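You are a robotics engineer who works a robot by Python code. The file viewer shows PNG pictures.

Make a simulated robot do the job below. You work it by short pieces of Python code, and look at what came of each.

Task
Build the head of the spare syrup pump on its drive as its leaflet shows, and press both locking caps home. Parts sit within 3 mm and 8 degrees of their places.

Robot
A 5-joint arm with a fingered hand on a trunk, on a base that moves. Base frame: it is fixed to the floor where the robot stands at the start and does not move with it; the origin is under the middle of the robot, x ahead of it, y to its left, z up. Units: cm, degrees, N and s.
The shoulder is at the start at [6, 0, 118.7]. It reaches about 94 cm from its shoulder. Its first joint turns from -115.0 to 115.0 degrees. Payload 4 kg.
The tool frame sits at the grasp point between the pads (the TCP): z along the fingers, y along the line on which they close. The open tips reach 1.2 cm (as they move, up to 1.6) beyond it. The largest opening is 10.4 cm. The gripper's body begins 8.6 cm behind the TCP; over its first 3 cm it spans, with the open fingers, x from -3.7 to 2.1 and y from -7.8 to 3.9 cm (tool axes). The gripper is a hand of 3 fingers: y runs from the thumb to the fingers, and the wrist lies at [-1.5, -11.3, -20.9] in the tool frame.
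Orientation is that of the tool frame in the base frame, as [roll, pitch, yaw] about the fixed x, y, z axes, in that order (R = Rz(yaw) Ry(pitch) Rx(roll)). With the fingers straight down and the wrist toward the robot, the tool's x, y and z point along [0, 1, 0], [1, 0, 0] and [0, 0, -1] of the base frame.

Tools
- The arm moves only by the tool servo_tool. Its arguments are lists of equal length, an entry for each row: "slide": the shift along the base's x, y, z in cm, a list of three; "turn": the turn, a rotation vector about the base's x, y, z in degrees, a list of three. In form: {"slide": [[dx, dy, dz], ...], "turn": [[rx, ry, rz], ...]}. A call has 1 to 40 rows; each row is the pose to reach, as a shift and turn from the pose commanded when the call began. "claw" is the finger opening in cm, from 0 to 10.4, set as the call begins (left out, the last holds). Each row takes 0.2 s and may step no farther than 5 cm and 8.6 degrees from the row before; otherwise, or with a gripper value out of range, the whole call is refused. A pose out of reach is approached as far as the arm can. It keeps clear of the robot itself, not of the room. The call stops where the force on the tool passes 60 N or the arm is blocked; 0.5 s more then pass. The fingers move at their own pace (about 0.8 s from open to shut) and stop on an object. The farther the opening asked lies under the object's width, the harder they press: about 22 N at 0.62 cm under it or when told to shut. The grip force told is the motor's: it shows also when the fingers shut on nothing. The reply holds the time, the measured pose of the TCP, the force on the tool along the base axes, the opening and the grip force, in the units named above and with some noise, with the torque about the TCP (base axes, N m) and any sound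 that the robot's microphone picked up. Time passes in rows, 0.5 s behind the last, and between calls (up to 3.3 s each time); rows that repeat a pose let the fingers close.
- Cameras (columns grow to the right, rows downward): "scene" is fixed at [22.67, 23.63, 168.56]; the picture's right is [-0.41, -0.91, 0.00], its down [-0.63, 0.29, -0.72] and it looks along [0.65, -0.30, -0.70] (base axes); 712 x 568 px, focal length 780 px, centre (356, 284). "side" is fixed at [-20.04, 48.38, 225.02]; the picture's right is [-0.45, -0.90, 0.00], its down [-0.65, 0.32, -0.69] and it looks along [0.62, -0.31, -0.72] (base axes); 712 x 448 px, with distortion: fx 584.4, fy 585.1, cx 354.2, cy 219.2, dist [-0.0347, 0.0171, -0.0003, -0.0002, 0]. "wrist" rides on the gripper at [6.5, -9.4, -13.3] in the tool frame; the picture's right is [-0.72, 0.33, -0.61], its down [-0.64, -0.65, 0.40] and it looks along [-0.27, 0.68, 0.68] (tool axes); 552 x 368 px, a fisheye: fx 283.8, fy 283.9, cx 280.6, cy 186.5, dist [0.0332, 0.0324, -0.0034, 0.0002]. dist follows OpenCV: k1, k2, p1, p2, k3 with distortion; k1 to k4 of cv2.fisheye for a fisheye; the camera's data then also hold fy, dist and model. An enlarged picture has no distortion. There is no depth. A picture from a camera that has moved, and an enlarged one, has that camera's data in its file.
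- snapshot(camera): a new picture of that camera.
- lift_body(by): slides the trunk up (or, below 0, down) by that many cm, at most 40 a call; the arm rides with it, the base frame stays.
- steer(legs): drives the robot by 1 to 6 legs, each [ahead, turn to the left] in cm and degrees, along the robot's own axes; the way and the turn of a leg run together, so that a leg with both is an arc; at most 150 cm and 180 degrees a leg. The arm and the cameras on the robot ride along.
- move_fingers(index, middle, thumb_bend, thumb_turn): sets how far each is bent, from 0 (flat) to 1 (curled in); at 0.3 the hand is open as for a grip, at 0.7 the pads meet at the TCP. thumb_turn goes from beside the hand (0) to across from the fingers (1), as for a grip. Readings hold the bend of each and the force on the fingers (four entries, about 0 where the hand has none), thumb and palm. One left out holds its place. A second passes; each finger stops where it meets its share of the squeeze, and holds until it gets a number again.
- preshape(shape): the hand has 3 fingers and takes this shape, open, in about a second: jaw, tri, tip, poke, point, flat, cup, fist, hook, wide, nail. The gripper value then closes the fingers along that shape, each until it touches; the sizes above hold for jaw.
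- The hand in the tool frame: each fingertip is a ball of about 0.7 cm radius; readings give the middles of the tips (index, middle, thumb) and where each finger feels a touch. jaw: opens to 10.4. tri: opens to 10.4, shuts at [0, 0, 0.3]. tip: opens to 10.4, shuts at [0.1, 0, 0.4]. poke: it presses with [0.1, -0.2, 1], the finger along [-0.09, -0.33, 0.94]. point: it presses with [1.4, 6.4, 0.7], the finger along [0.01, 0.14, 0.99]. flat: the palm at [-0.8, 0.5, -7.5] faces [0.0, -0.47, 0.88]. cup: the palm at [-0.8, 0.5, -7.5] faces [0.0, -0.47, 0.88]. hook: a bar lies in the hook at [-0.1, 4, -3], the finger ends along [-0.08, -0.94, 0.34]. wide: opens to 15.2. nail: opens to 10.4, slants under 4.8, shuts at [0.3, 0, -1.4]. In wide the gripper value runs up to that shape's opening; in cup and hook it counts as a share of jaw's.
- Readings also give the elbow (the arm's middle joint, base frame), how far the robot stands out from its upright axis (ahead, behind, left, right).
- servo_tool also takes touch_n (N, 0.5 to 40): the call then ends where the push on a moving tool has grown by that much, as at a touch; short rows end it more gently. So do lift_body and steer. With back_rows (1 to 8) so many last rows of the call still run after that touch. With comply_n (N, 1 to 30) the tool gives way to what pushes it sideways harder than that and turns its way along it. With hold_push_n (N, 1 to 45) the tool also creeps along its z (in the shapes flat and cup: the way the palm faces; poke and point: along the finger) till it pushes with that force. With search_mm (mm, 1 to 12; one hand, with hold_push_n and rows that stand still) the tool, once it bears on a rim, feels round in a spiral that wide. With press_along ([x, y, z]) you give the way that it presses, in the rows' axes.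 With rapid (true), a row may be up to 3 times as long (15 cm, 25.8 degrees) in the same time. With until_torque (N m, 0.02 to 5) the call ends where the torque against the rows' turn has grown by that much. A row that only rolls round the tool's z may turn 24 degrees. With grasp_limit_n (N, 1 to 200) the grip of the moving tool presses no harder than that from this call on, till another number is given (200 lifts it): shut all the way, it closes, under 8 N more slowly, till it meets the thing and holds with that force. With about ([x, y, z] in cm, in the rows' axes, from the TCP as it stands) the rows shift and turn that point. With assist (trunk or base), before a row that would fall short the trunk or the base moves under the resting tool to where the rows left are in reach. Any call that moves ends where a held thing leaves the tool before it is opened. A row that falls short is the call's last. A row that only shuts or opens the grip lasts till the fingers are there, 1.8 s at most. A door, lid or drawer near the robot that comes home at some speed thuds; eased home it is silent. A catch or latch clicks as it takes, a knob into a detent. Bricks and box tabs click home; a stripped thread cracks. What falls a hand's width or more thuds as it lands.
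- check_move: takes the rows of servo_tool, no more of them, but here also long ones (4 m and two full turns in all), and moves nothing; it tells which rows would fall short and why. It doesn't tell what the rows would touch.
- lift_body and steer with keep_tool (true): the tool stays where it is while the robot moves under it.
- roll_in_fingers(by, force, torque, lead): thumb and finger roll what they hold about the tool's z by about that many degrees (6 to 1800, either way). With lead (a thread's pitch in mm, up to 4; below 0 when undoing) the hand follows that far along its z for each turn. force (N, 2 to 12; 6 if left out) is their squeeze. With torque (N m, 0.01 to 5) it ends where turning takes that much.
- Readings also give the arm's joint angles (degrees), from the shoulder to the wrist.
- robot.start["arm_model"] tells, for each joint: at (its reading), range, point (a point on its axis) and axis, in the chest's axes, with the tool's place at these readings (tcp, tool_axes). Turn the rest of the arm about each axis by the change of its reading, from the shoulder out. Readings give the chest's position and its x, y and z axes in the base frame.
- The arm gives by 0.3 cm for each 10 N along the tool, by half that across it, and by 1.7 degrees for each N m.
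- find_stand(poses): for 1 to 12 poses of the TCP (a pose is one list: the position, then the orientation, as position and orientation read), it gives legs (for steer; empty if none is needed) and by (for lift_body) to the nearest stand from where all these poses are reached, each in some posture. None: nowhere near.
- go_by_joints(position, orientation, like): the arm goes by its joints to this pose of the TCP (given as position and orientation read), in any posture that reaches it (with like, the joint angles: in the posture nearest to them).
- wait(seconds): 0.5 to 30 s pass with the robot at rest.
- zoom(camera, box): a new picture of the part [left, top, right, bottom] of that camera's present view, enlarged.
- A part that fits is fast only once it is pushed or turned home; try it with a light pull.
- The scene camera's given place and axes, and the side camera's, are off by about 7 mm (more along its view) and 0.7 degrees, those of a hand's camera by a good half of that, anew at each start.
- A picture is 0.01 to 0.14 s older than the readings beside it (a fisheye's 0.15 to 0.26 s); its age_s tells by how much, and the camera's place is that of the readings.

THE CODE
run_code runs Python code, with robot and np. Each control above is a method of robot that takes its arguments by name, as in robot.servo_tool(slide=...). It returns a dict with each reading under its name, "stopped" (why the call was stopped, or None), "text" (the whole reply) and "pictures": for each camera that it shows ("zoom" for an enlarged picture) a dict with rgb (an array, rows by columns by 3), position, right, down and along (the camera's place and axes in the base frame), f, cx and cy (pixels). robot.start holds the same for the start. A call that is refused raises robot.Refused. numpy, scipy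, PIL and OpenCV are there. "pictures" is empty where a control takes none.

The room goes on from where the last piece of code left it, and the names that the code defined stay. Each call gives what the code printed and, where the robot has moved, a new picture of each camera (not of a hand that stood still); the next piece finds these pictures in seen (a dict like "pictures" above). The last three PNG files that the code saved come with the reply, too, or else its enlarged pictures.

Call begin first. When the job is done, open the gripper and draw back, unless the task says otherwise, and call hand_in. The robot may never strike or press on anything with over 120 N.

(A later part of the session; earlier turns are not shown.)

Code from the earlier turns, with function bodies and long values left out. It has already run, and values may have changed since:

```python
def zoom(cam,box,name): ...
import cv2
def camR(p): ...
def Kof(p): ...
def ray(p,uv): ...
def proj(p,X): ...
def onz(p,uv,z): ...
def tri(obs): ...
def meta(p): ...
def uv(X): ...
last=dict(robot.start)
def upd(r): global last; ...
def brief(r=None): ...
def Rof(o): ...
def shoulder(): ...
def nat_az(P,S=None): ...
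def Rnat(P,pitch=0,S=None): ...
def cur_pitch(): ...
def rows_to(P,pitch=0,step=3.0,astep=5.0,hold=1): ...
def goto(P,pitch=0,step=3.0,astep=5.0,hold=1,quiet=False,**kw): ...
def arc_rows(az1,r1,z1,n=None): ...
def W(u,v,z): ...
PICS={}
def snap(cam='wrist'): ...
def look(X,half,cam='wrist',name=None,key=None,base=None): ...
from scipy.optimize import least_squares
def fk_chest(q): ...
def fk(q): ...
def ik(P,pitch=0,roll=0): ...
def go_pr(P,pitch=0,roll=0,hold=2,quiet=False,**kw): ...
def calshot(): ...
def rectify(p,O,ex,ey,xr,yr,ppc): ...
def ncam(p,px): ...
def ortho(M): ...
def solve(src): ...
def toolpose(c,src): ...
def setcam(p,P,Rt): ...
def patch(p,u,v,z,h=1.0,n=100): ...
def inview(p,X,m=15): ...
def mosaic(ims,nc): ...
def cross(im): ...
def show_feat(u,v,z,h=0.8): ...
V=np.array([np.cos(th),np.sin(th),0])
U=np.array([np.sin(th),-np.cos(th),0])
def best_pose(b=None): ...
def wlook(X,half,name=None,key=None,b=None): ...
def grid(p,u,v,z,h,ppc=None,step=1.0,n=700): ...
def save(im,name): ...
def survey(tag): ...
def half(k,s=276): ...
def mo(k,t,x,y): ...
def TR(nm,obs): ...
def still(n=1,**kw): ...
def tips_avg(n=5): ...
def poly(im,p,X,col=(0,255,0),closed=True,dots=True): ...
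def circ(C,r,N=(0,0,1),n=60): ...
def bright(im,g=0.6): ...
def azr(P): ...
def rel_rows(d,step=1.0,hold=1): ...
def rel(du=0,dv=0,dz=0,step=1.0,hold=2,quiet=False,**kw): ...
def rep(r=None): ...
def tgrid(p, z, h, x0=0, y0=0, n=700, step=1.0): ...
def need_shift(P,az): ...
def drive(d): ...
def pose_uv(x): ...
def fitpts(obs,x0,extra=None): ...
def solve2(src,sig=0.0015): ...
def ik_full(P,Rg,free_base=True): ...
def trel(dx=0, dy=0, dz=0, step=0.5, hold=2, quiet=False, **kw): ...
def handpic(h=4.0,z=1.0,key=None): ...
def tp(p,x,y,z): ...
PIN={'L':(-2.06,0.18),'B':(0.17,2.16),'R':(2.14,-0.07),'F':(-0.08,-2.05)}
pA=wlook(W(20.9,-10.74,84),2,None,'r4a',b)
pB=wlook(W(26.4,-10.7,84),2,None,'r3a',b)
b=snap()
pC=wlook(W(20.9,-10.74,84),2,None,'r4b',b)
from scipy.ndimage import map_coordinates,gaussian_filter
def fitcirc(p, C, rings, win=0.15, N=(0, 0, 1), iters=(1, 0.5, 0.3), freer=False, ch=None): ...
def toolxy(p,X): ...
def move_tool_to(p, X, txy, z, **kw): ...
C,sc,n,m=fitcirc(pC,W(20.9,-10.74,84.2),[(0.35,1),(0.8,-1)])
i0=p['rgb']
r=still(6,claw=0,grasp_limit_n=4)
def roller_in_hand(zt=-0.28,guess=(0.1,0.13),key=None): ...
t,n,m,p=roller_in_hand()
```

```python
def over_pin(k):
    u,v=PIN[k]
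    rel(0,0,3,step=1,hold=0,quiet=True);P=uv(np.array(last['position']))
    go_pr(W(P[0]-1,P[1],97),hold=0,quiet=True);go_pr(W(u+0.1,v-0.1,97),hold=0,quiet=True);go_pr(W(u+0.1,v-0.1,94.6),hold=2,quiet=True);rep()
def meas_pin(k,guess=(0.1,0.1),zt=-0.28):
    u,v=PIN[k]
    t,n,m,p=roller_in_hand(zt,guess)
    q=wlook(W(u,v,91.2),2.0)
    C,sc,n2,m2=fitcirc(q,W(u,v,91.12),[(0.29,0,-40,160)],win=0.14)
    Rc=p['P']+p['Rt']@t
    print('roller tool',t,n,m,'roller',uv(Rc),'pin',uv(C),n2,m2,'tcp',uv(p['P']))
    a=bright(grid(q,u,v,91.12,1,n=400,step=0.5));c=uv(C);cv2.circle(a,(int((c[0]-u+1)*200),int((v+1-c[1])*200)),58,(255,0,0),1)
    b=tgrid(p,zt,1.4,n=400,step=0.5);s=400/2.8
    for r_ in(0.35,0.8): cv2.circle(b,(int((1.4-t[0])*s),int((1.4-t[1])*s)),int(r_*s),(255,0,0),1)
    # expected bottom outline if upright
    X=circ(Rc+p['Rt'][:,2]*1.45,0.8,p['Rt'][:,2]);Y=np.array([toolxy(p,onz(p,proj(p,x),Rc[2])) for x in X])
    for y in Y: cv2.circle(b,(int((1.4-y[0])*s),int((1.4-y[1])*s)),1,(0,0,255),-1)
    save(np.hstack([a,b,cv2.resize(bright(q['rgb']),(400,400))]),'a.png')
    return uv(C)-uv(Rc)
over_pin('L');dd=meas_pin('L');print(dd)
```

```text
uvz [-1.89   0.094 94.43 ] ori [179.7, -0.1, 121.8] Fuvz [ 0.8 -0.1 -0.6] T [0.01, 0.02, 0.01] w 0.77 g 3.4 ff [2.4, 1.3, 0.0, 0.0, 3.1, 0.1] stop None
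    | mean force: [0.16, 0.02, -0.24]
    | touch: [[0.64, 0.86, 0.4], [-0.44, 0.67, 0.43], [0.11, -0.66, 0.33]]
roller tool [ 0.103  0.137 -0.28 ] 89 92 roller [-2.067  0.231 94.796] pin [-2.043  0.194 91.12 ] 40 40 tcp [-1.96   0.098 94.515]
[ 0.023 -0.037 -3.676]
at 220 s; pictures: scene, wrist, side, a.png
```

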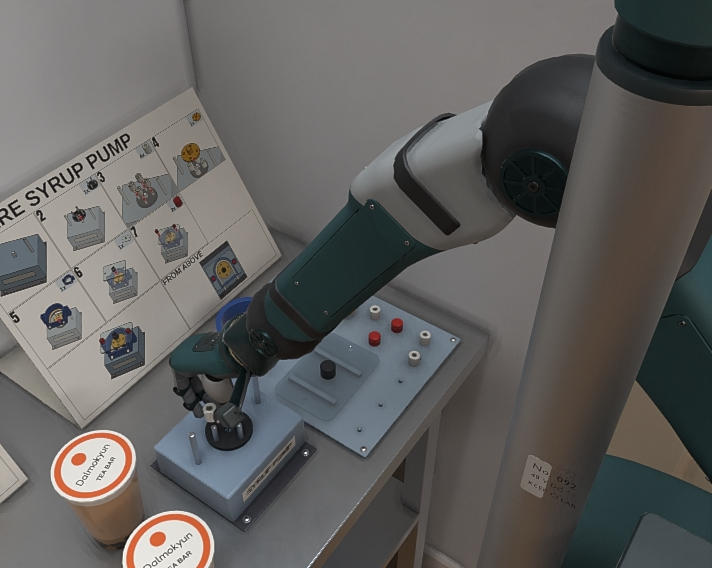

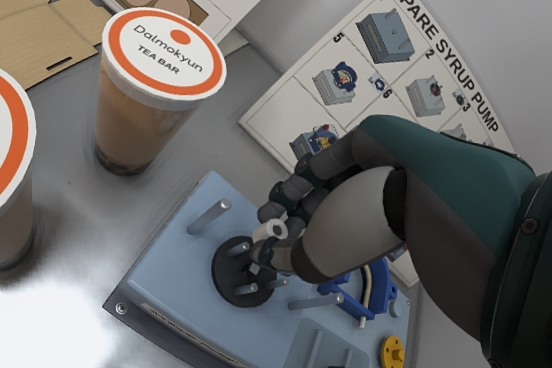

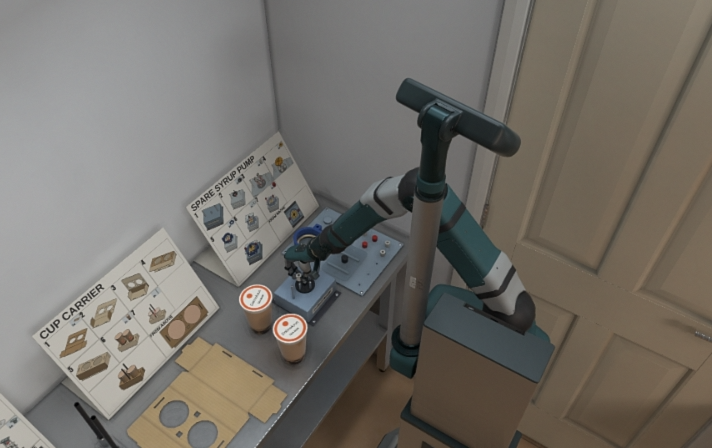

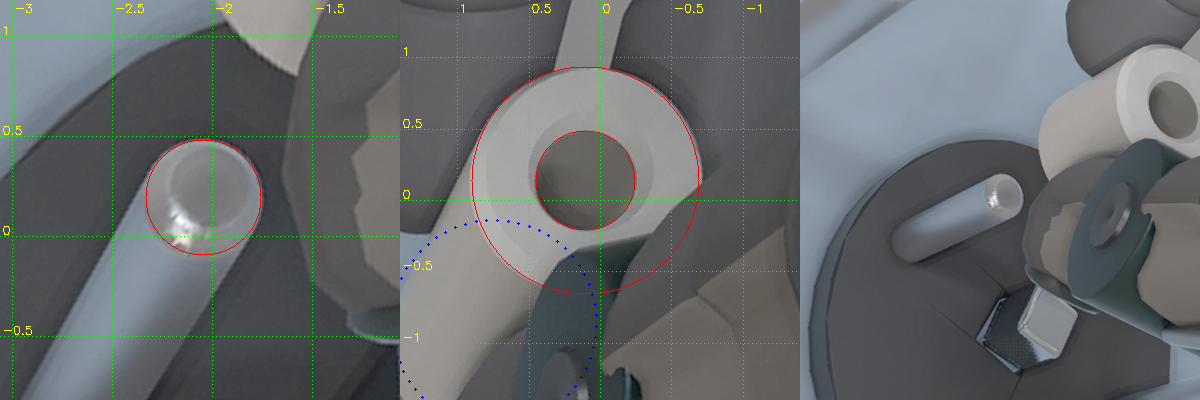

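```python
rel(dd[0],dd[1],-1.6,step=0.5,hold=0,quiet=True);r=rel(0,0,-1.2,step=0.15,touch_n=3.5)
t,n,m,p=roller_in_hand();print(t,n,m);i0=p['rgb']
if not r['stopped'] and n>50 and abs(t[1]-0.13)<0.15:
    r=rel(0,0,-1.4,step=0.25,touch_n=3.5)
t,n,m,p=roller_in_hand();print(t,n,m,uv(p['P']));save(bright(np.hstack([i0,p['rgb']])),'a.png')
```

```text
uvz [-2.021  0.228 91.71 ] ori [179.7, 0.0, 121.7] Fuvz [-0.4 -0.  -0.1] T [-0.01, -0.02, -0.01] w 0.77 g 3.1 ff [2.2, 1.3, 0.0, 0.0, 3.0, 0.1] stop None
    | mean force: [-0.13, 0.29, -0.12]
    | touch: [[0.51, 0.82, 0.43], [-0.55, 0.55, 0.37], [0.07, -0.73, 0.35]]
[ 0.058  0.121 -0.28 ] 90 93
uvz [-2.002  0.182 90.5  ] ori [179.7, 0.0, 121.7] Fuvz [-0.7 -0.5  0.4] T [-0.02, -0.01, 0.01] w 0.77 g 2.8 ff [2.3, 1.3, 0.1, 0.0, 2.9, 0.0] stop None
    | mean force: [0.14, 0.2, 0.1]
    | touch: [[0.58, 0.82, 0.36], [-0.47, 0.62, 0.43], [0.1, -0.76, 0.27]]
[ 0.069  0.112 -0.28 ] 47 69 [-1.963  0.155 90.399]
at 225 s; pictures: scene, wrist, side, a.png
```

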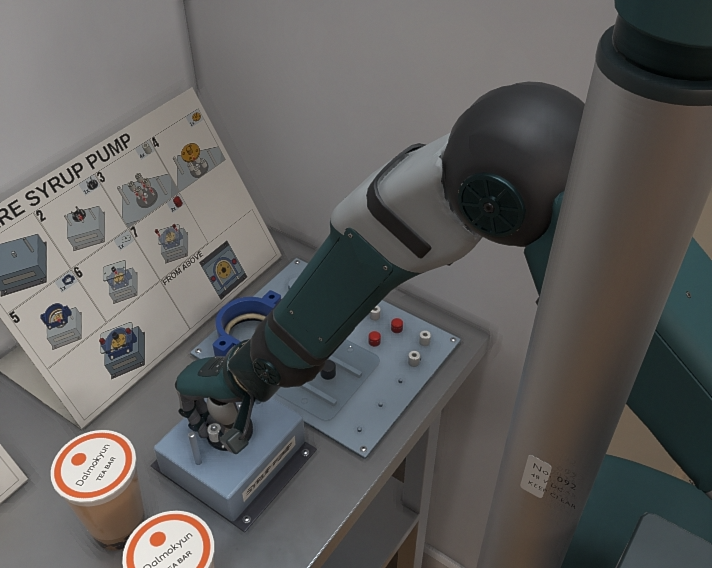

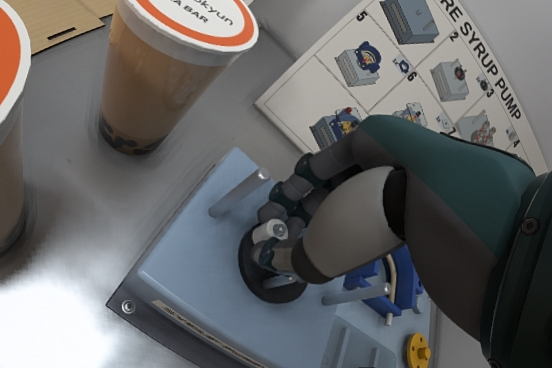

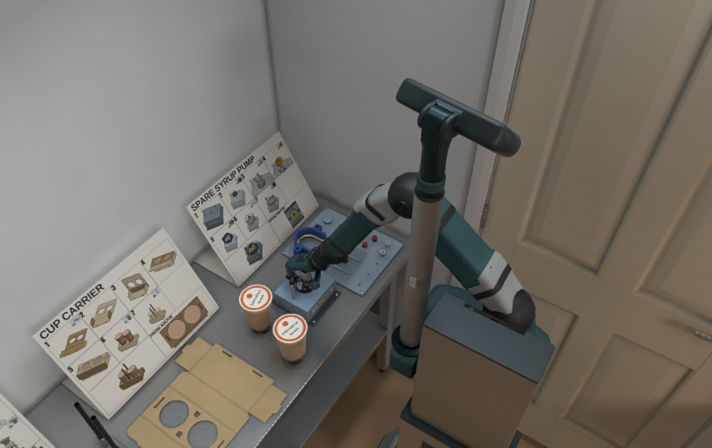

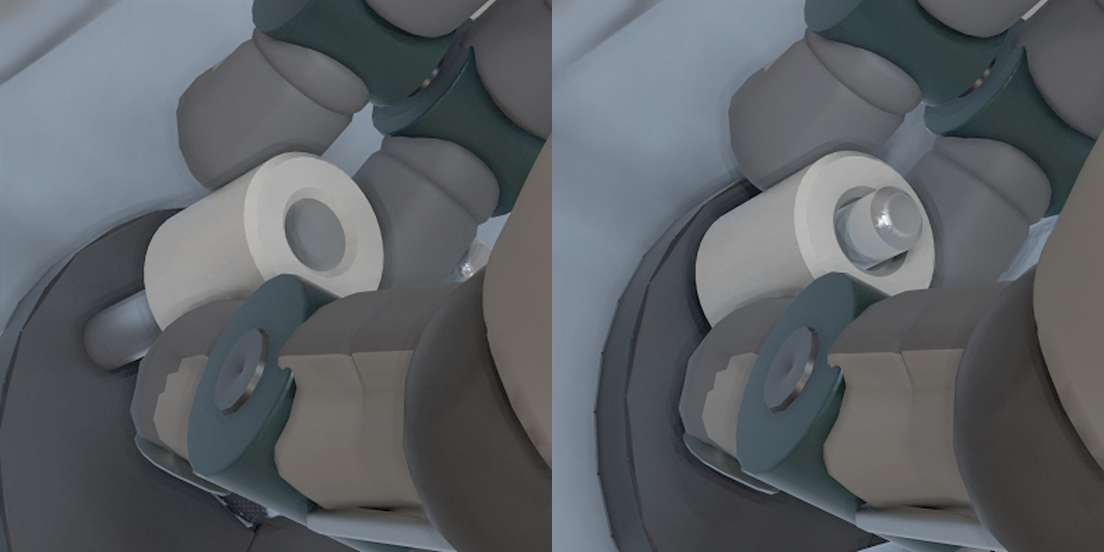

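```python
def release(w=1.8,up=6):
    still(3,claw=w);rel(0,0,1.5,step=0.5,hold=0,quiet=True);rel(0,0,up-1.5,step=1.5,hold=2)
def pick_roller(u,v):
    P=uv(np.array(last['position']))
    if P[2]<96.5: go_pr(W(P[0],P[1],97),hold=0,quiet=True)
    go_pr(W(u,v,96),hold=0,quiet=True,claw=2.15);go_pr(W(u,v-0.1,89),hold=2,quiet=True)
    p=wlook(W(u,v,84),2)
    C,sc,n,m=fitcirc(p,W(u,v,84.2),[(0.35,1),(0.8,-1)],win=0.2,iters=(1,0.6,0.3,0.2));print('roller at',uv(C),n,m,'tcp',uv(p['P']))
    i0=p['rgb']
    assert n>100
    move_tool_to(p,C,(0,0.135),86.2,step=1,hold=0,quiet=True)
    r=rel(0,0,-2.2,step=0.4,touch_n=3.5,quiet=True);assert not r['stopped'],r['text']
    p=handpic(2.5,0.3);zt=p['P'][2]-84.2
    C,sc,n,m=fitcirc(p,C,[(0.35,1),(0.8,-1,20,130)],win=0.2,iters=(1,0.6,0.3,0.2));t=toolxy(p,C);print('before closing',t,n,m)
    if np.hypot(t[0],t[1]-0.135)>0.1: move_tool_to(p,C,(0,0.135),p['P'][2],hold=1,quiet=True)
    r=still(6,claw=0,grasp_limit_n=4);rep();print(r['fingertips'])
    rel(0,0,0.8,step=0.4,quiet=True)
    t,n,m,p=roller_in_hand(zt,(0.05,0.13));print('in hand',t,n,m)
    save(bright(np.hstack([i0,p['rgb']])),'b.png')
    assert n>50
    return t
release()
p=wlook(W(0,0,89.5),4.5,'c.png','s3')
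t=pick_roller(26.47,-10.66)
over_pin('R');dd=meas_pin('R',t[:2],t[2]);print(dd)
```

```text
uvz [-1.908  0.243 96.53 ] ori [179.7, 0.1, 121.7] Fuvz [ 0.9 -0.7  1.2] T [0.02, -0.02, -0.01] w 1.56 g 0.2 ff [0.0, 0.1, 0.0, 0.0, 0.1, 0.0] stop None
    | mean force: [-0.21, 0.33, 0.26]
roller at [ 26.52  -10.707  84.2  ] 141 143 tcp [ 26.306 -10.737  88.914]
before closing [ 0.158  0.101 -0.208] 91 91
uvz [ 26.429 -10.751  84.06 ] ori [-179.9, 0.0, 90.2] Fuvz [ 0.3  0.2 -0.6] T [0.0, 0.02, 0.04] w 0.55 g 3.8 ff [3.9, 1.6, 0.0, 0.0, 5.0, 0.0] stop None
    | mean force: [0.09, 0.2, 0.3]
    | touch: [[0.63, 0.57, 0.5], [-0.48, 0.81, 0.37], [-0.03, -0.58, 0.39]]
[[0.96, 0.98, 0.47], [-0.92, 1.21, 0.34], [-0.02, -1.18, 0.23]]
in hand [-0.118  0.25  -0.208] 76 78
uvz [ 2.206 -0.177 94.6  ] ori [-179.8, -0.1, 117.5] Fuvz [-0.1 -0.6  0.1] T [-0.01, 0.01, 0.01] w 0.57 g 3.5 ff [4.2, 1.9, 0.0, 0.0, 5.2, 0.1] stop None
    | mean force: [0.16, -0.57, -0.47]
    | touch: [[0.58, 0.59, 0.52], [-0.5, 0.79, 0.43], [-0.04, -0.56, 0.38]]
roller tool [-0.128  0.273 -0.208] 89 92 roller [ 2.304  0.128 94.725] pin [ 2.164 -0.192 91.12 ] 26 34 tcp [ 2.163 -0.14  94.518]
[-0.14  -0.32  -3.605]
at 244 s; pictures: scene, wrist, side, c.png, b.png, a.png
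```

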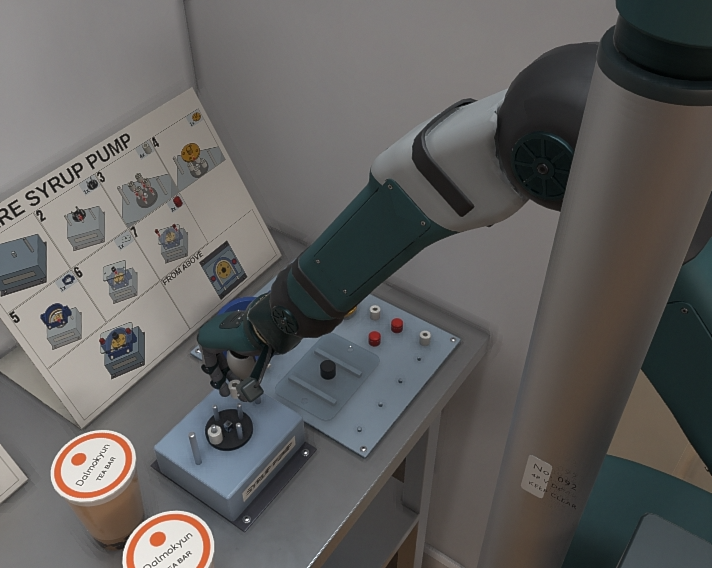

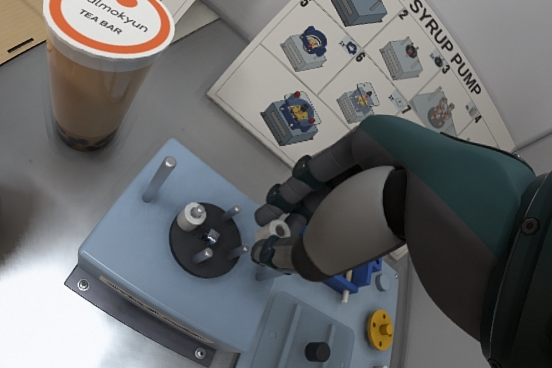

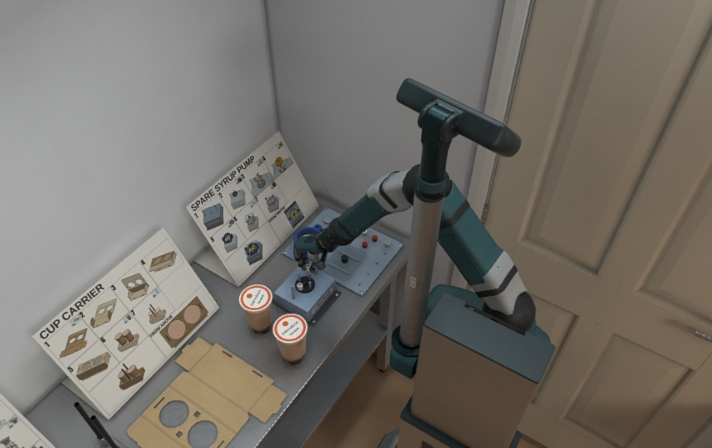

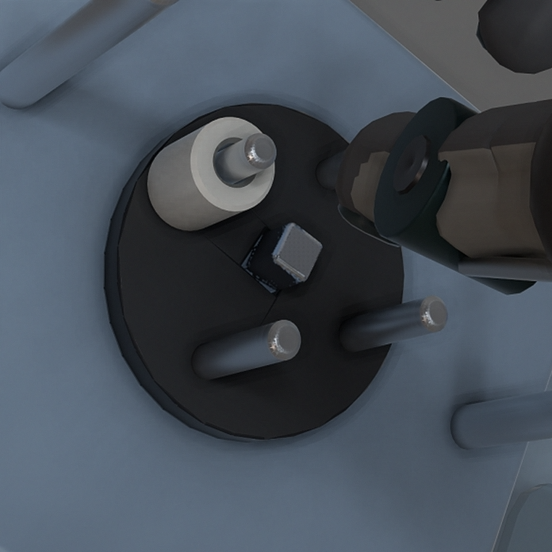

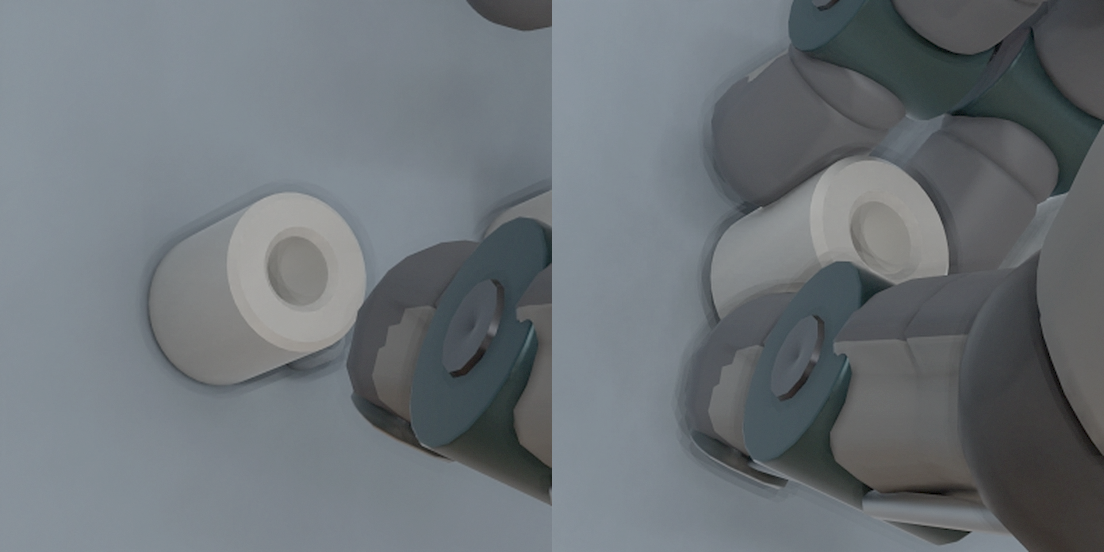

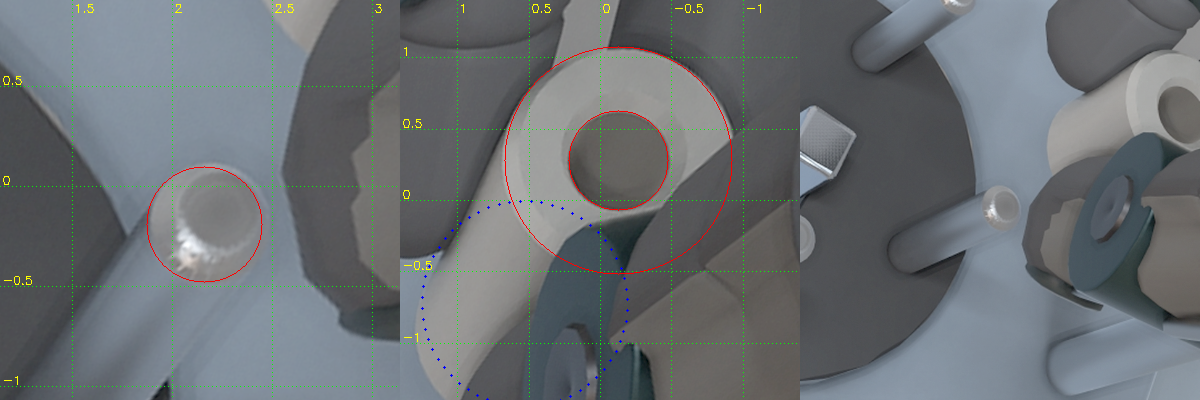

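```python
def roller_bottom(t):
    p=handpic(2.5,0.3);X=p['P']+p['Rt']@np.array([t[0]*0.5,t[1]-0.08,t[2]+1.45])
    C,sc,n,m=fitcirc(p,X,[(0.8,0,150,225)],win=0.2,N=-p['Rt'][:,2],iters=(1,0.6,0.3,0.2))
    tb=toolxy(p,C);b=tgrid(p,tb[2],1.4,n=400,step=0.5);s=400/2.8;cv2.circle(b,(int((1.4-tb[0])*s),int((1.4-tb[1])*s)),int(0.8*s),(255,0,0),1)
    print('bottom',tb,n,m);return tb,b,p
tb,im,p=roller_bottom(np.array([-0.128,0.273,-0.208]));save(im,'a.png')
```

```text
bottom [-0.076  0.09   1.242] 14 14
at 244 s; pictures: a.png
```

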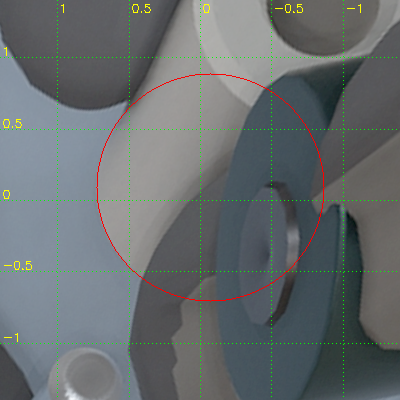

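```python
def thread(du,dv,du2,dv2,zend,t):
    z0=best_pose()[0][2]
    rel(du,dv,92.9-z0,step=0.5,hold=0,quiet=True);r=rel(0,0,-1.0,step=0.15,touch_n=3.5)
    t1,n,m,p=roller_in_hand(t[2],t[:2]);print(t1,n,m);i0=p['rgb']
    if not r['stopped'] and n>50 and np.hypot(*(t1-t)[:2])<0.15:
        r=rel(du2,dv2,zend-91.9,step=0.2,touch_n=3.5)
    p=handpic(2.5,0.3);print(uv(p['P']));save(bright(np.hstack([i0,p['rgb']])),'a.png')
thread(-0.08,-0.12,-0.02,-0.08,90.45,np.array([-0.128,0.273,-0.208]))
```

```text
uvz [ 2.26  -0.323 92.36 ] ori [-179.8, -0.1, 117.3] Fuvz [-1.   0.6 -0.4] T [0.0, 0.01, -0.02] w 0.58 g 3.6 ff [5.0, 1.8, 0.0, 0.0, 5.1, 0.0] stop stopped in row 7: the force on the tool changed by as much as was asked; the commanded pose now lies on the row's line, as far along as the tool got
    | touch: [[0.72, 0.6, 0.42], [-0.53, 0.86, 0.3], [0.05, -0.58, 0.26]]
    | stopped in row 7: the force on the tool changed by as much as was asked; the commanded pose now lies on the row's line, as far along as the tool got
[-0.169  0.249 -0.208] 73 94
[ 2.31  -0.329 92.307]
at 248 s; pictures: scene, wrist, side, a.png
```

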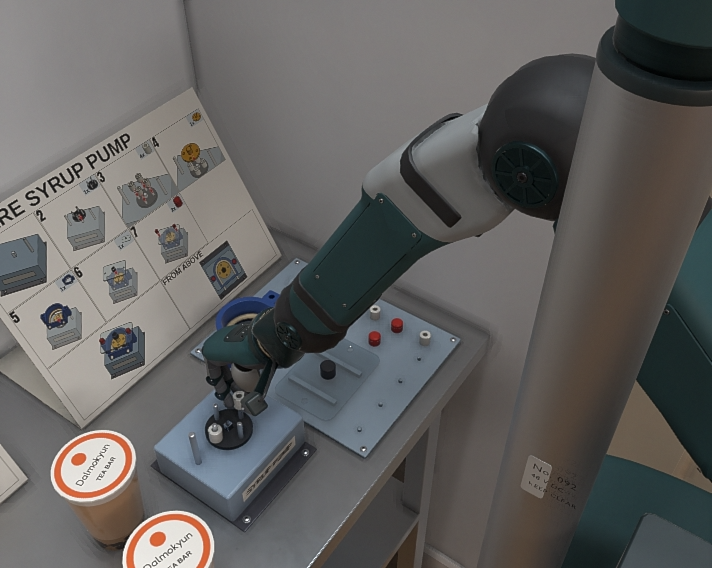

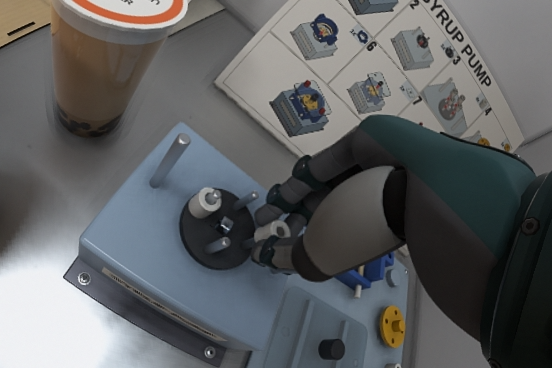

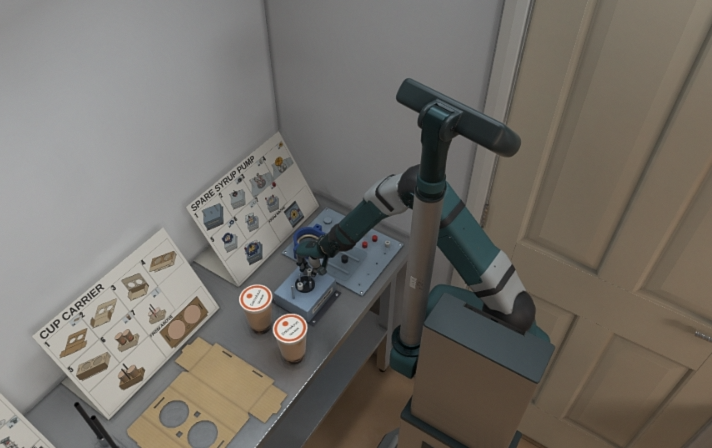

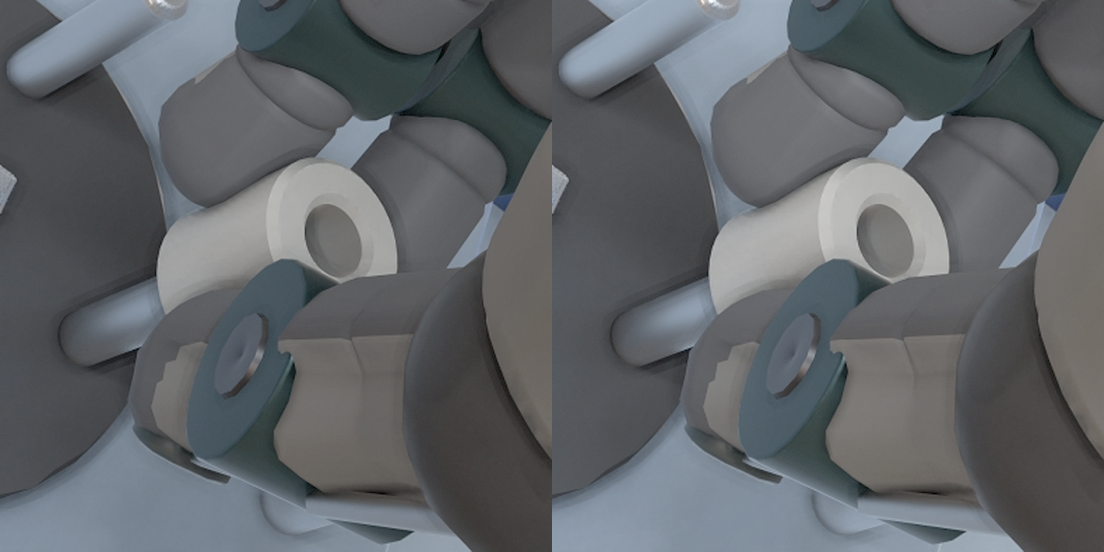

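```python
rel(0,0,0.35,hold=2)
t,n,m,p=roller_in_hand(-0.208,(-0.16,0.25));print(t,n,m)
tb,im,p=roller_bottom(t);Bc=p['P']+p['Rt']@tb;print('tcp',uv(p['P']),'bottom',uv(Bc))
q=wlook(W(1,0,89.5),4)
for k in 'RBF':
    C,sc,n,m=fitcirc(q,W(*PIN[k],88.5),[(0.29,0,160,320)],win=0.2,iters=(1,0.6,0.3));print(k,'foot',uv(C),n,m)
for k in 'LBF':
    C,sc,n,m=fitcirc(q,W(*PIN[k],91.12),[(0.29,0,-40,160)],win=0.2,iters=(1,0.6,0.3));print(k,'top',uv(C),n,m)
save(bright(grid(q,0.5,0,88.5,3,n=600,step=0.5)),'b.png');save(im,'a.png')
```

```text
uvz [ 2.188 -0.328 92.73 ] ori [-179.8, 0.1, 117.5] Fuvz [-0.8  0.  -0.2] T [0.0, -0.03, 0.01] w 0.54 g 3.3 ff [3.1, 2.0, 0.1, 0.0, 4.1, 0.1] stop None
    | mean force: [0.14, 0.0, -0.25]
    | touch: [[0.58, 0.56, 0.5], [-0.52, 0.82, 0.35], [-0.2, -0.64, 0.33]]
[-0.167  0.22  -0.208] 87 91
bottom [-0.123  0.04   1.242] 14 14
tcp [ 2.289 -0.279 92.735] bottom [ 2.414 -0.249 91.493]
R foot [ 2.176 -0.085 88.5  ] 22 32
B foot [ 0.261  2.224 88.5  ] 23 32
F foot [-0.098 -2.037 88.5  ] 28 32
L top [-2.005  0.258 91.12 ] 35 39
B top [ 0.232  2.122 91.12 ] 29 38
F top [-0.08  -2.021 91.12 ] 40 40
at 248 s; pictures: scene, wrist, side, b.png, a.png
```

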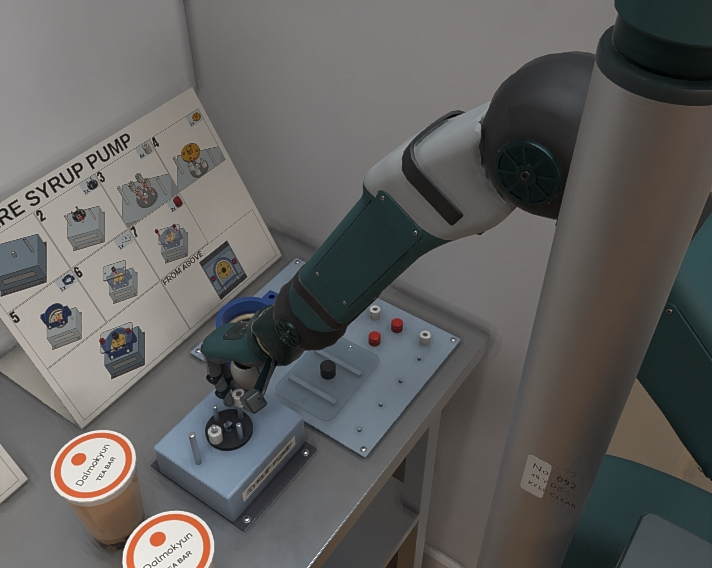

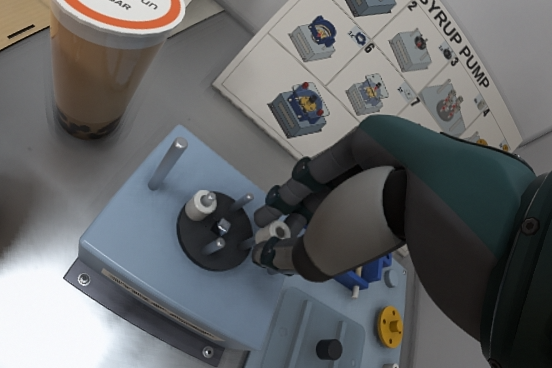

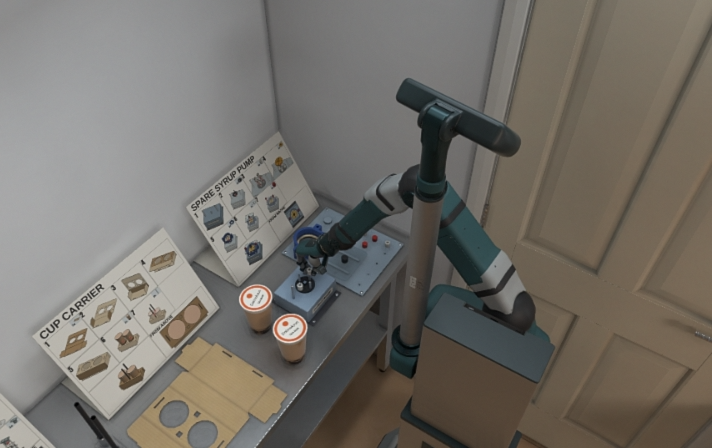

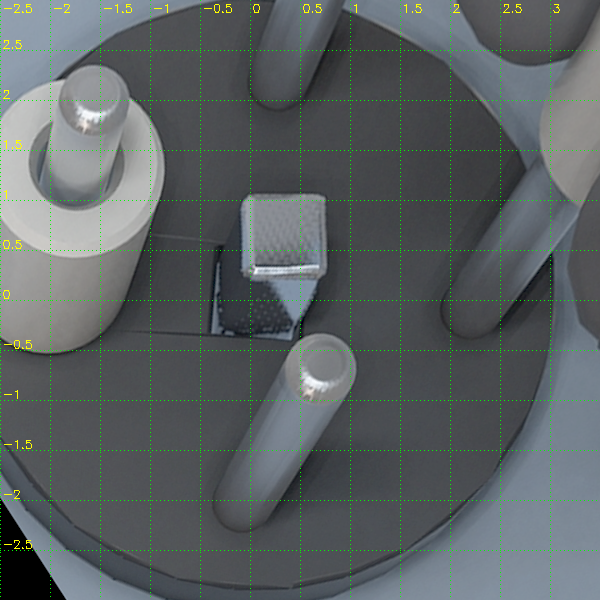

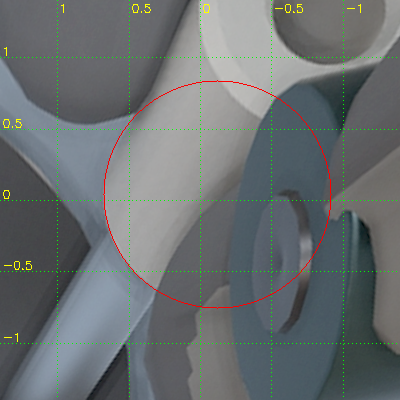

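```python
def rotor_fit(q,tops='LBF',feet='R',show=False):
    # rotor centre and yaw from visible pin tops / feet
    ang={'R':0,'B':90,'L':180,'F':270};pts=[]
    for k in tops:
        C,sc,n,m=fitcirc(q,W(*PIN[k],91.12),[(0.29,0,-40,160)],win=0.2,iters=(1,0.6,0.3))
        if n>=24: pts.append((ang[k],uv(C)[:2]))
    for k in feet:
        C,sc,n,m=fitcirc(q,W(*PIN[k],88.5),[(0.29,0,160,320)],win=0.2,iters=(1,0.6,0.3))
        if n>=18: pts.append((ang[k],uv(C)[:2]))
    f=lambda x,a: x[:2]+2.1*np.array([np.cos(np.radians(a+x[2])),np.sin(np.radians(a+x[2]))])
    s=least_squares(lambda x:np.concatenate([f(x,a)-c for a,c in pts]),[0.05,0.05,-4],loss='soft_l1',f_scale=0.04)
    print('rotor',s.x,len(pts),'res',np.abs(s.fun).max().round(3))
    return {k:f(s.x,a) for k,a in ang.items()},s.x
def align_roller(k,tb,tops,feet,tol=0.07):
    for i in range(4):
        q=wlook(W(0.3,0,89.8),4.2);pins,x=rotor_fit(q,tops,feet)
        B=uv(q['P']+q['Rt']@tb);e=pins[k]-B[:2];print('  err',e,'bottom z',B[2].round(2))
        if np.hypot(*e)<tol: return True
        rel(e[0],e[1],0,hold=3,quiet=True)
    return False
ok=align_roller('R',tb,'LBF','R')
if ok:
    r=rel(0,0,-0.85,step=0.12,touch_n=3.5)
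    t1,n,m,p=roller_in_hand(t[2],t[:2]);print(t1,n,m,uv(p['P']));save(bright(p['rgb']),'a.png')
```

```text
rotor [ 0.08   0.077 -4.314] 4 res 0.038
  err [-0.239  0.168] bottom z 91.49
rotor [ 0.084  0.047 -4.417] 3 res 0.012
  err [ 0.034 -0.024] bottom z 91.53
uvz [ 2.097 -0.125 91.94 ] ori [-180.0, 0.1, 117.9] Fuvz [-0.8  0.4  0.1] T [0.02, -0.03, -0.01] w 0.65 g 3.2 ff [4.2, 2.7, 0.0, 0.1, 4.3, 0.0] stop None
    | mean force: [0.22, 0.07, 0.61]
    | touch: [[0.53, 0.62, 0.4], [-0.53, 0.77, 0.43], [-0.06, -0.64, 0.36]]
[-0.241  0.257 -0.208] 89 93 [ 2.099 -0.188 91.917]
at 251 s; pictures: scene, wrist, side, a.png
```

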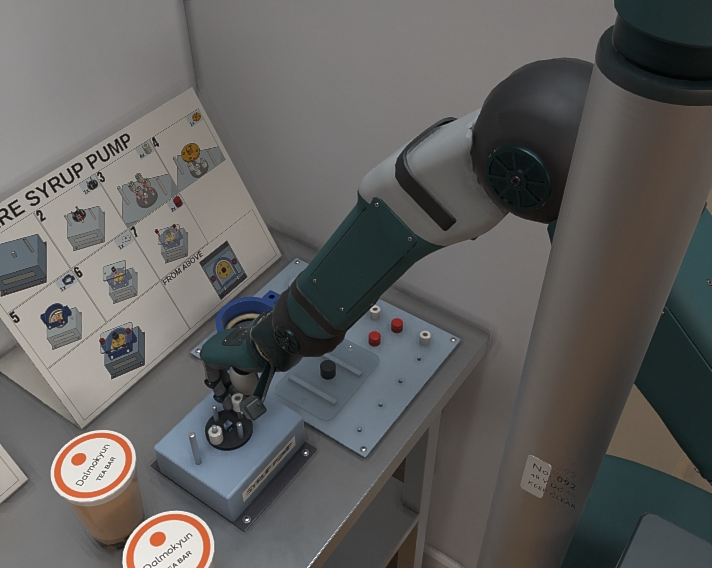

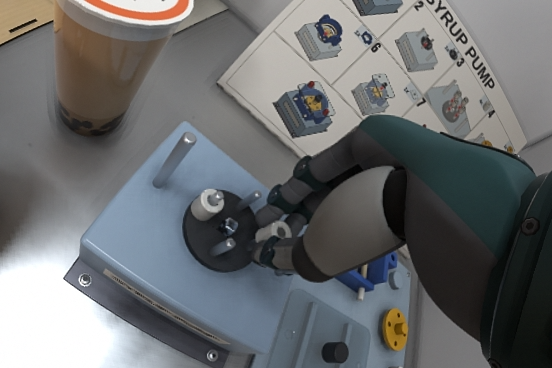

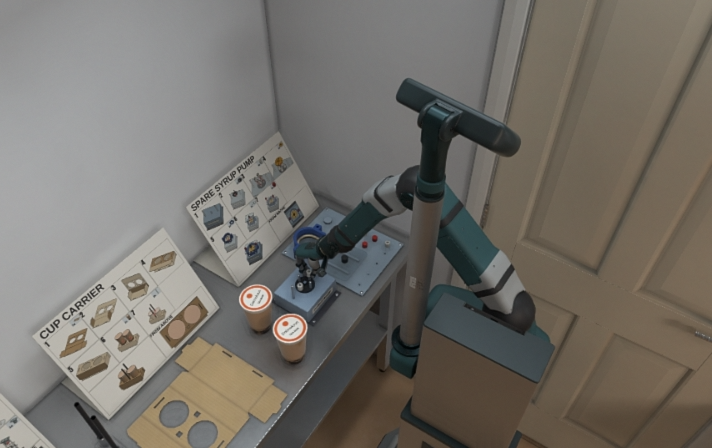

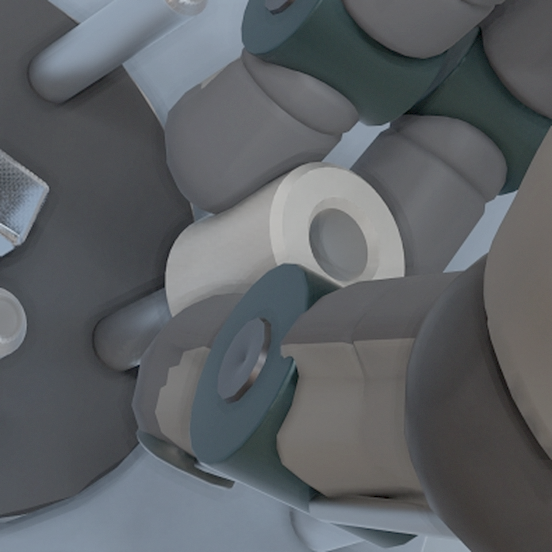

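```python
r=rel(-0.1,-0.1,-0.6,step=0.15,touch_n=4)
if not r['stopped']: r=rel(0,0,-0.8,step=0.2,touch_n=4)
p=handpic(2.5,0.3);print(uv(p['P']));save(bright(p['rgb']),'a.png')
```

```text
uvz [ 1.777 -0.298 91.32 ] ori [180.0, 0.1, 118.1] Fuvz [ 0.5 -0.4  0.3] T [0.01, -0.01, -0.01] w 0.64 g 3.7 ff [3.0, 2.8, 0.0, 0.1, 4.2, 0.1] stop None
    | mean force: [0.72, -0.78, 0.22]
    | touch: [[0.55, 0.62, 0.42], [-0.57, 0.79, 0.38], [-0.06, -0.53, 0.25]]
uvz [ 1.924 -0.325 90.49 ] ori [180.0, 0.1, 118.1] Fuvz [1.8 0.8 0.5] T [0.01, -0.03, 0.05] w 0.62 g 3.7 ff [3.2, 2.8, 0.0, 0.0, 3.8, 0.0] stop None
    | mean force: [1.1, -0.5, 0.51]
    | touch: [[0.61, 0.67, 0.41], [-0.61, 0.86, 0.42], [-0.16, -0.67, 0.24]]
[ 1.939 -0.268 90.511]
at 255 s; pictures: scene, wrist, side, a.png
```

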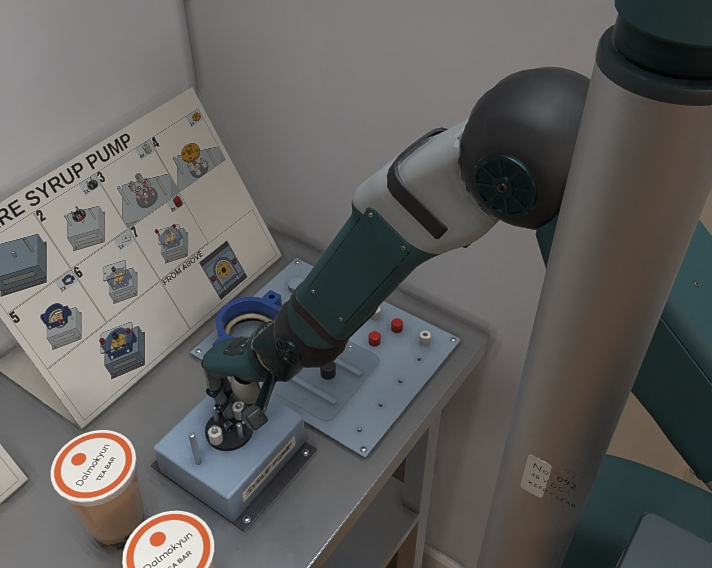

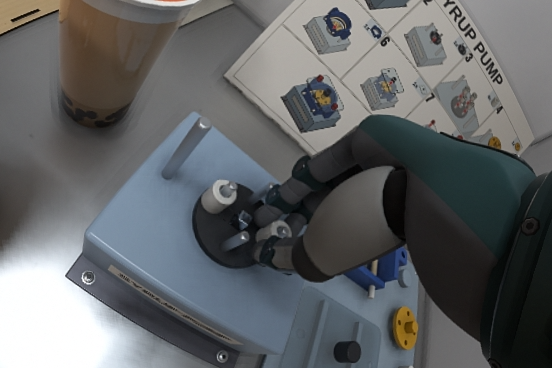

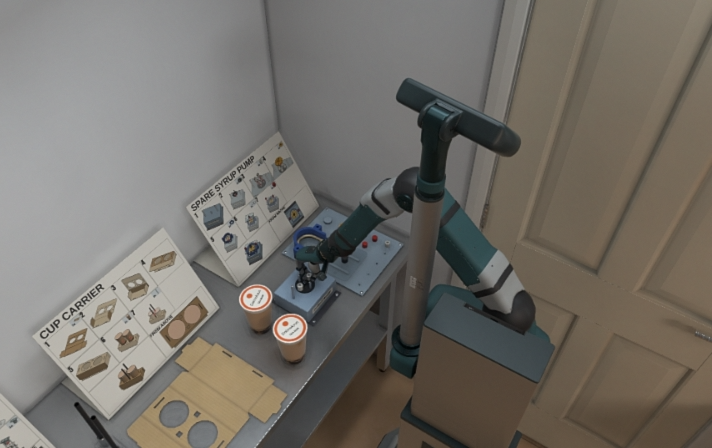

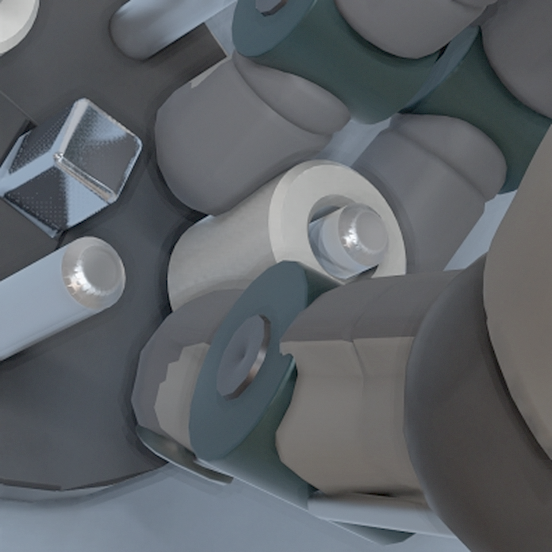

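```python
rel(0.05,0,0.3,hold=0,quiet=True);release(1.8)
q=wlook(W(0,0,89.5),4.5,'c.png','s4');pins,x=rotor_fit(q,'LBRF','');PIN.update({k:tuple(v) for k,v in pins.items()})
t=pick_roller(30.5,-9.9)
tb,im,p=roller_bottom(t)
over_pin('B');t,n,m,p=roller_in_hand(t[2],t[:2]);tb,im,p=roller_bottom(t);print(t,n)
q=wlook(W(0.3,0,89.8),4.2);pins,x=rotor_fit(q,'LBRF','');save(np.hstack([im,cv2.resize(bright(q['rgb']),(400,400))]),'a.png')
```

```text
uvz [ 1.89  -0.502 97.04 ] ori [-180.0, 0.1, 117.8] Fuvz [-0.1 -0.3  0. ] T [0.02, -0.03, 0.0] w 1.96 g 0.1 ff [0.1, 0.0, 0.1, 0.0, 0.0, 0.0] stop None
    | mean force: [-0.05, 0.02, 0.2]
rotor [ 0.048  0.148 -3.33 ] 4 res 0.012
roller at [30.459 -9.927 84.2  ] 51 91 tcp [ 30.681 -10.281  88.926]
Traceback (most recent call last):
  File "code61", line 4, in <module>
    t=pick_roller(30.5,-9.9)
  File "code55", line 11, in pick_roller
    assert n>100
           ^^^^^
AssertionError
at 263 s; pictures: scene, wrist, side, c.png
```

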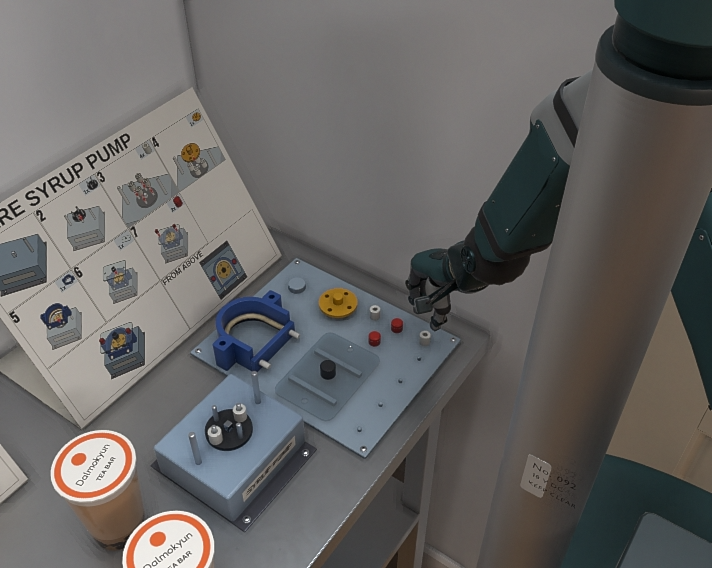

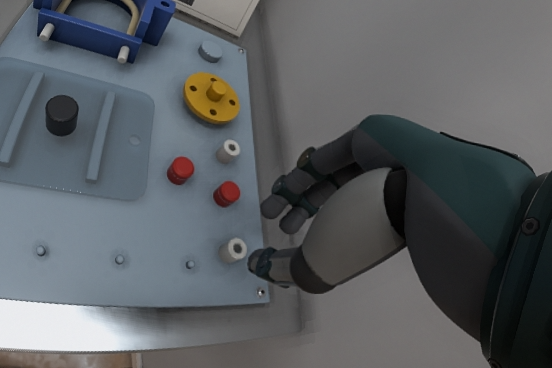

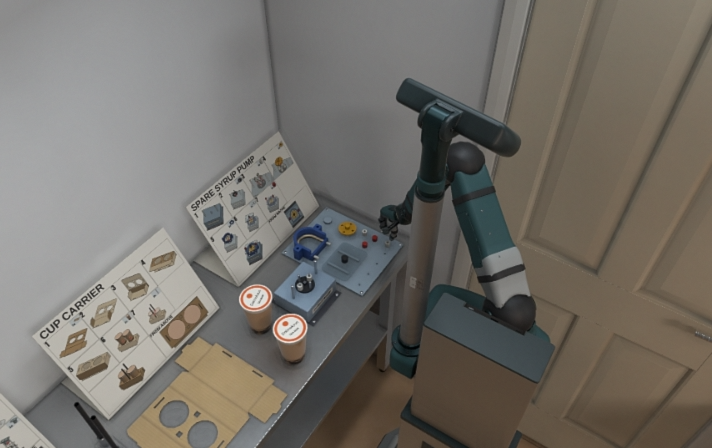

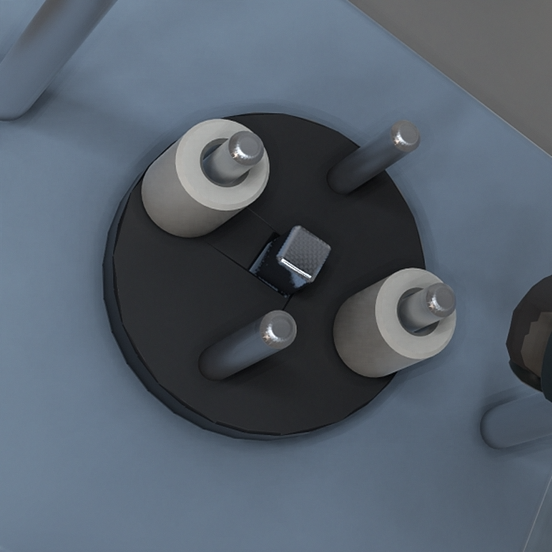

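```python
def findcirc(p,u,v,z,rings,span=0.35,**kw):
    best=None
    for du in(0,-span,span):
        for dv in(0,-span,span):
            try: r=fitcirc(p,W(u+du,v+dv,z),rings,win=0.2,iters=(1,0.6,0.3,0.2),**kw)
            except Exception as e: continue
            if best is None or r[2]>best[2]: best=r
    return best
p=wlook(W(30.5,-9.9,84),2);C,sc,n,m=findcirc(p,30.5,-9.9,84.2,[(0.35,1),(0.8,-1)],freer=True);print(uv(C),sc,n,m)
save(bright(grid(p,30.5,-9.9,84.2,1.5,n=450,step=0.5)),'a.png')
```

```text
[ 30.792 -10.02   84.2  ] 1.007354630624064 142 143
at 263 s; pictures: a.png
```

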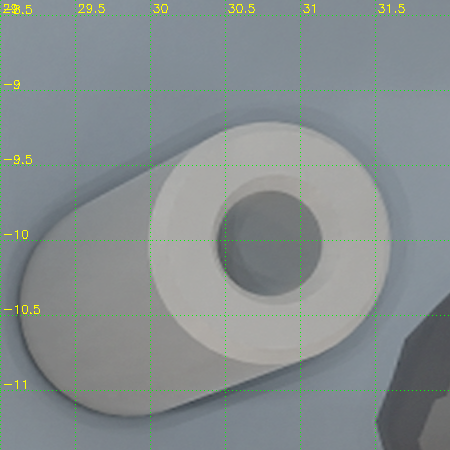

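```python
def pick_roller(u,v):
    P=uv(np.array(last['position']))
    if np.hypot(P[0]-u,P[1]-v)>1:
        if P[2]<96.5: go_pr(W(P[0],P[1],97),hold=0,quiet=True)
        go_pr(W(u,v,96),hold=0,quiet=True,claw=2.15);go_pr(W(u,v-0.1,89),hold=2,quiet=True)
    p=wlook(W(u,v,84),2)
    C,sc,n,m=findcirc(p,u,v,84.2,[(0.35,1),(0.8,-1)]);print('roller at',uv(C),n,m,'tcp',uv(p['P']))
    i0=p['rgb']
    assert n>100
    move_tool_to(p,C,(0,0.135),86.2,step=1,hold=0,quiet=True)
    r=rel(0,0,-2.2,step=0.4,touch_n=3.5,quiet=True);assert not r['stopped'],r['text']
    for i in range(3):
        p=handpic(2.5,0.3);zt=p['P'][2]-84.2;c=uv(C)
        C,sc,n,m=findcirc(p,c[0],c[1],84.2,[(0.35,1),(0.8,-1,20,130)],span=0.2);t=toolxy(p,C);print('before closing',t,n,m)
        if np.hypot(t[0],t[1]-0.11)<0.09 or i==2: break
        move_tool_to(p,C,(0,0.11),p['P'][2],hold=3,quiet=True)
    r=still(6,claw=0,grasp_limit_n=4);rep();print(r['fingertips'])
    rel(0,0,0.8,step=0.4,quiet=True)
    t,n,m,p=roller_in_hand(zt,(0.0,0.15));print('in hand',t,n,m)
    save(bright(np.hstack([i0,p['rgb']])),'b.png')
    assert n>50
    return t
t=pick_roller(30.79,-10.02)
over_pin('B');t,n,m,p=roller_in_hand(t[2],t[:2]);tb,im,p=roller_bottom(t);print(t,n)
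q=wlook(W(0.3,0,89.8),4.2);pins,x=rotor_fit(q,'LBRF','');save(np.hstack([im,cv2.resize(bright(q['rgb']),(400,400))]),'a.png')
```

```text
roller at [ 30.792 -10.019  84.2  ] 142 142 tcp [ 30.681 -10.281  88.926]
before closing [-0.069  0.038 -0.239] 94 94
before closing [-0.07   0.209 -0.108] 94 94
before closing [ 0.052  0.143 -0.11 ] 94 94
uvz [ 30.87  -10.089  84.12 ] ori [179.8, 0.3, 86.9] Fuvz [ 0.3  0.4 -0.4] T [0.01, 0.03, -0.01] w 1.06 g 4.0 ff [1.8, 0.9, 0.1, 0.0, 2.4, 0.0] stop None
    | mean force: [0.04, 0.12, 0.17]
    | touch: [[0.57, 0.64, 0.47], [-0.45, 0.66, 0.46], [-0.01, -0.67, 0.28]]
[[0.79, 1.17, 0.4], [-0.96, 0.99, 0.36], [0.06, -1.3, 0.33]]
in hand [ 0.08   0.119 -0.11 ] 90 92
uvz [ 0.215  1.833 94.61 ] ori [179.8, -0.1, 119.4] Fuvz [-0.6  0.5  0.2] T [-0.01, -0.04, -0.04] w 1.05 g 3.5 ff [2.8, 1.1, 0.1, 0.0, 3.3, 0.1] stop None
    | mean force: [-0.12, 0.05, 0.06]
    | touch: [[0.53, 0.83, 0.37], [-0.5, 0.77, 0.33], [0.01, -0.65, 0.32]]
bottom [0.137 0.019 1.34 ] 15 15
[ 0.066  0.212 -0.11 ] 78
rotor [ 0.153  0.108 -3.224] 3 res 0.032
at 276 s; pictures: scene, wrist, side, b.png, a.png
```

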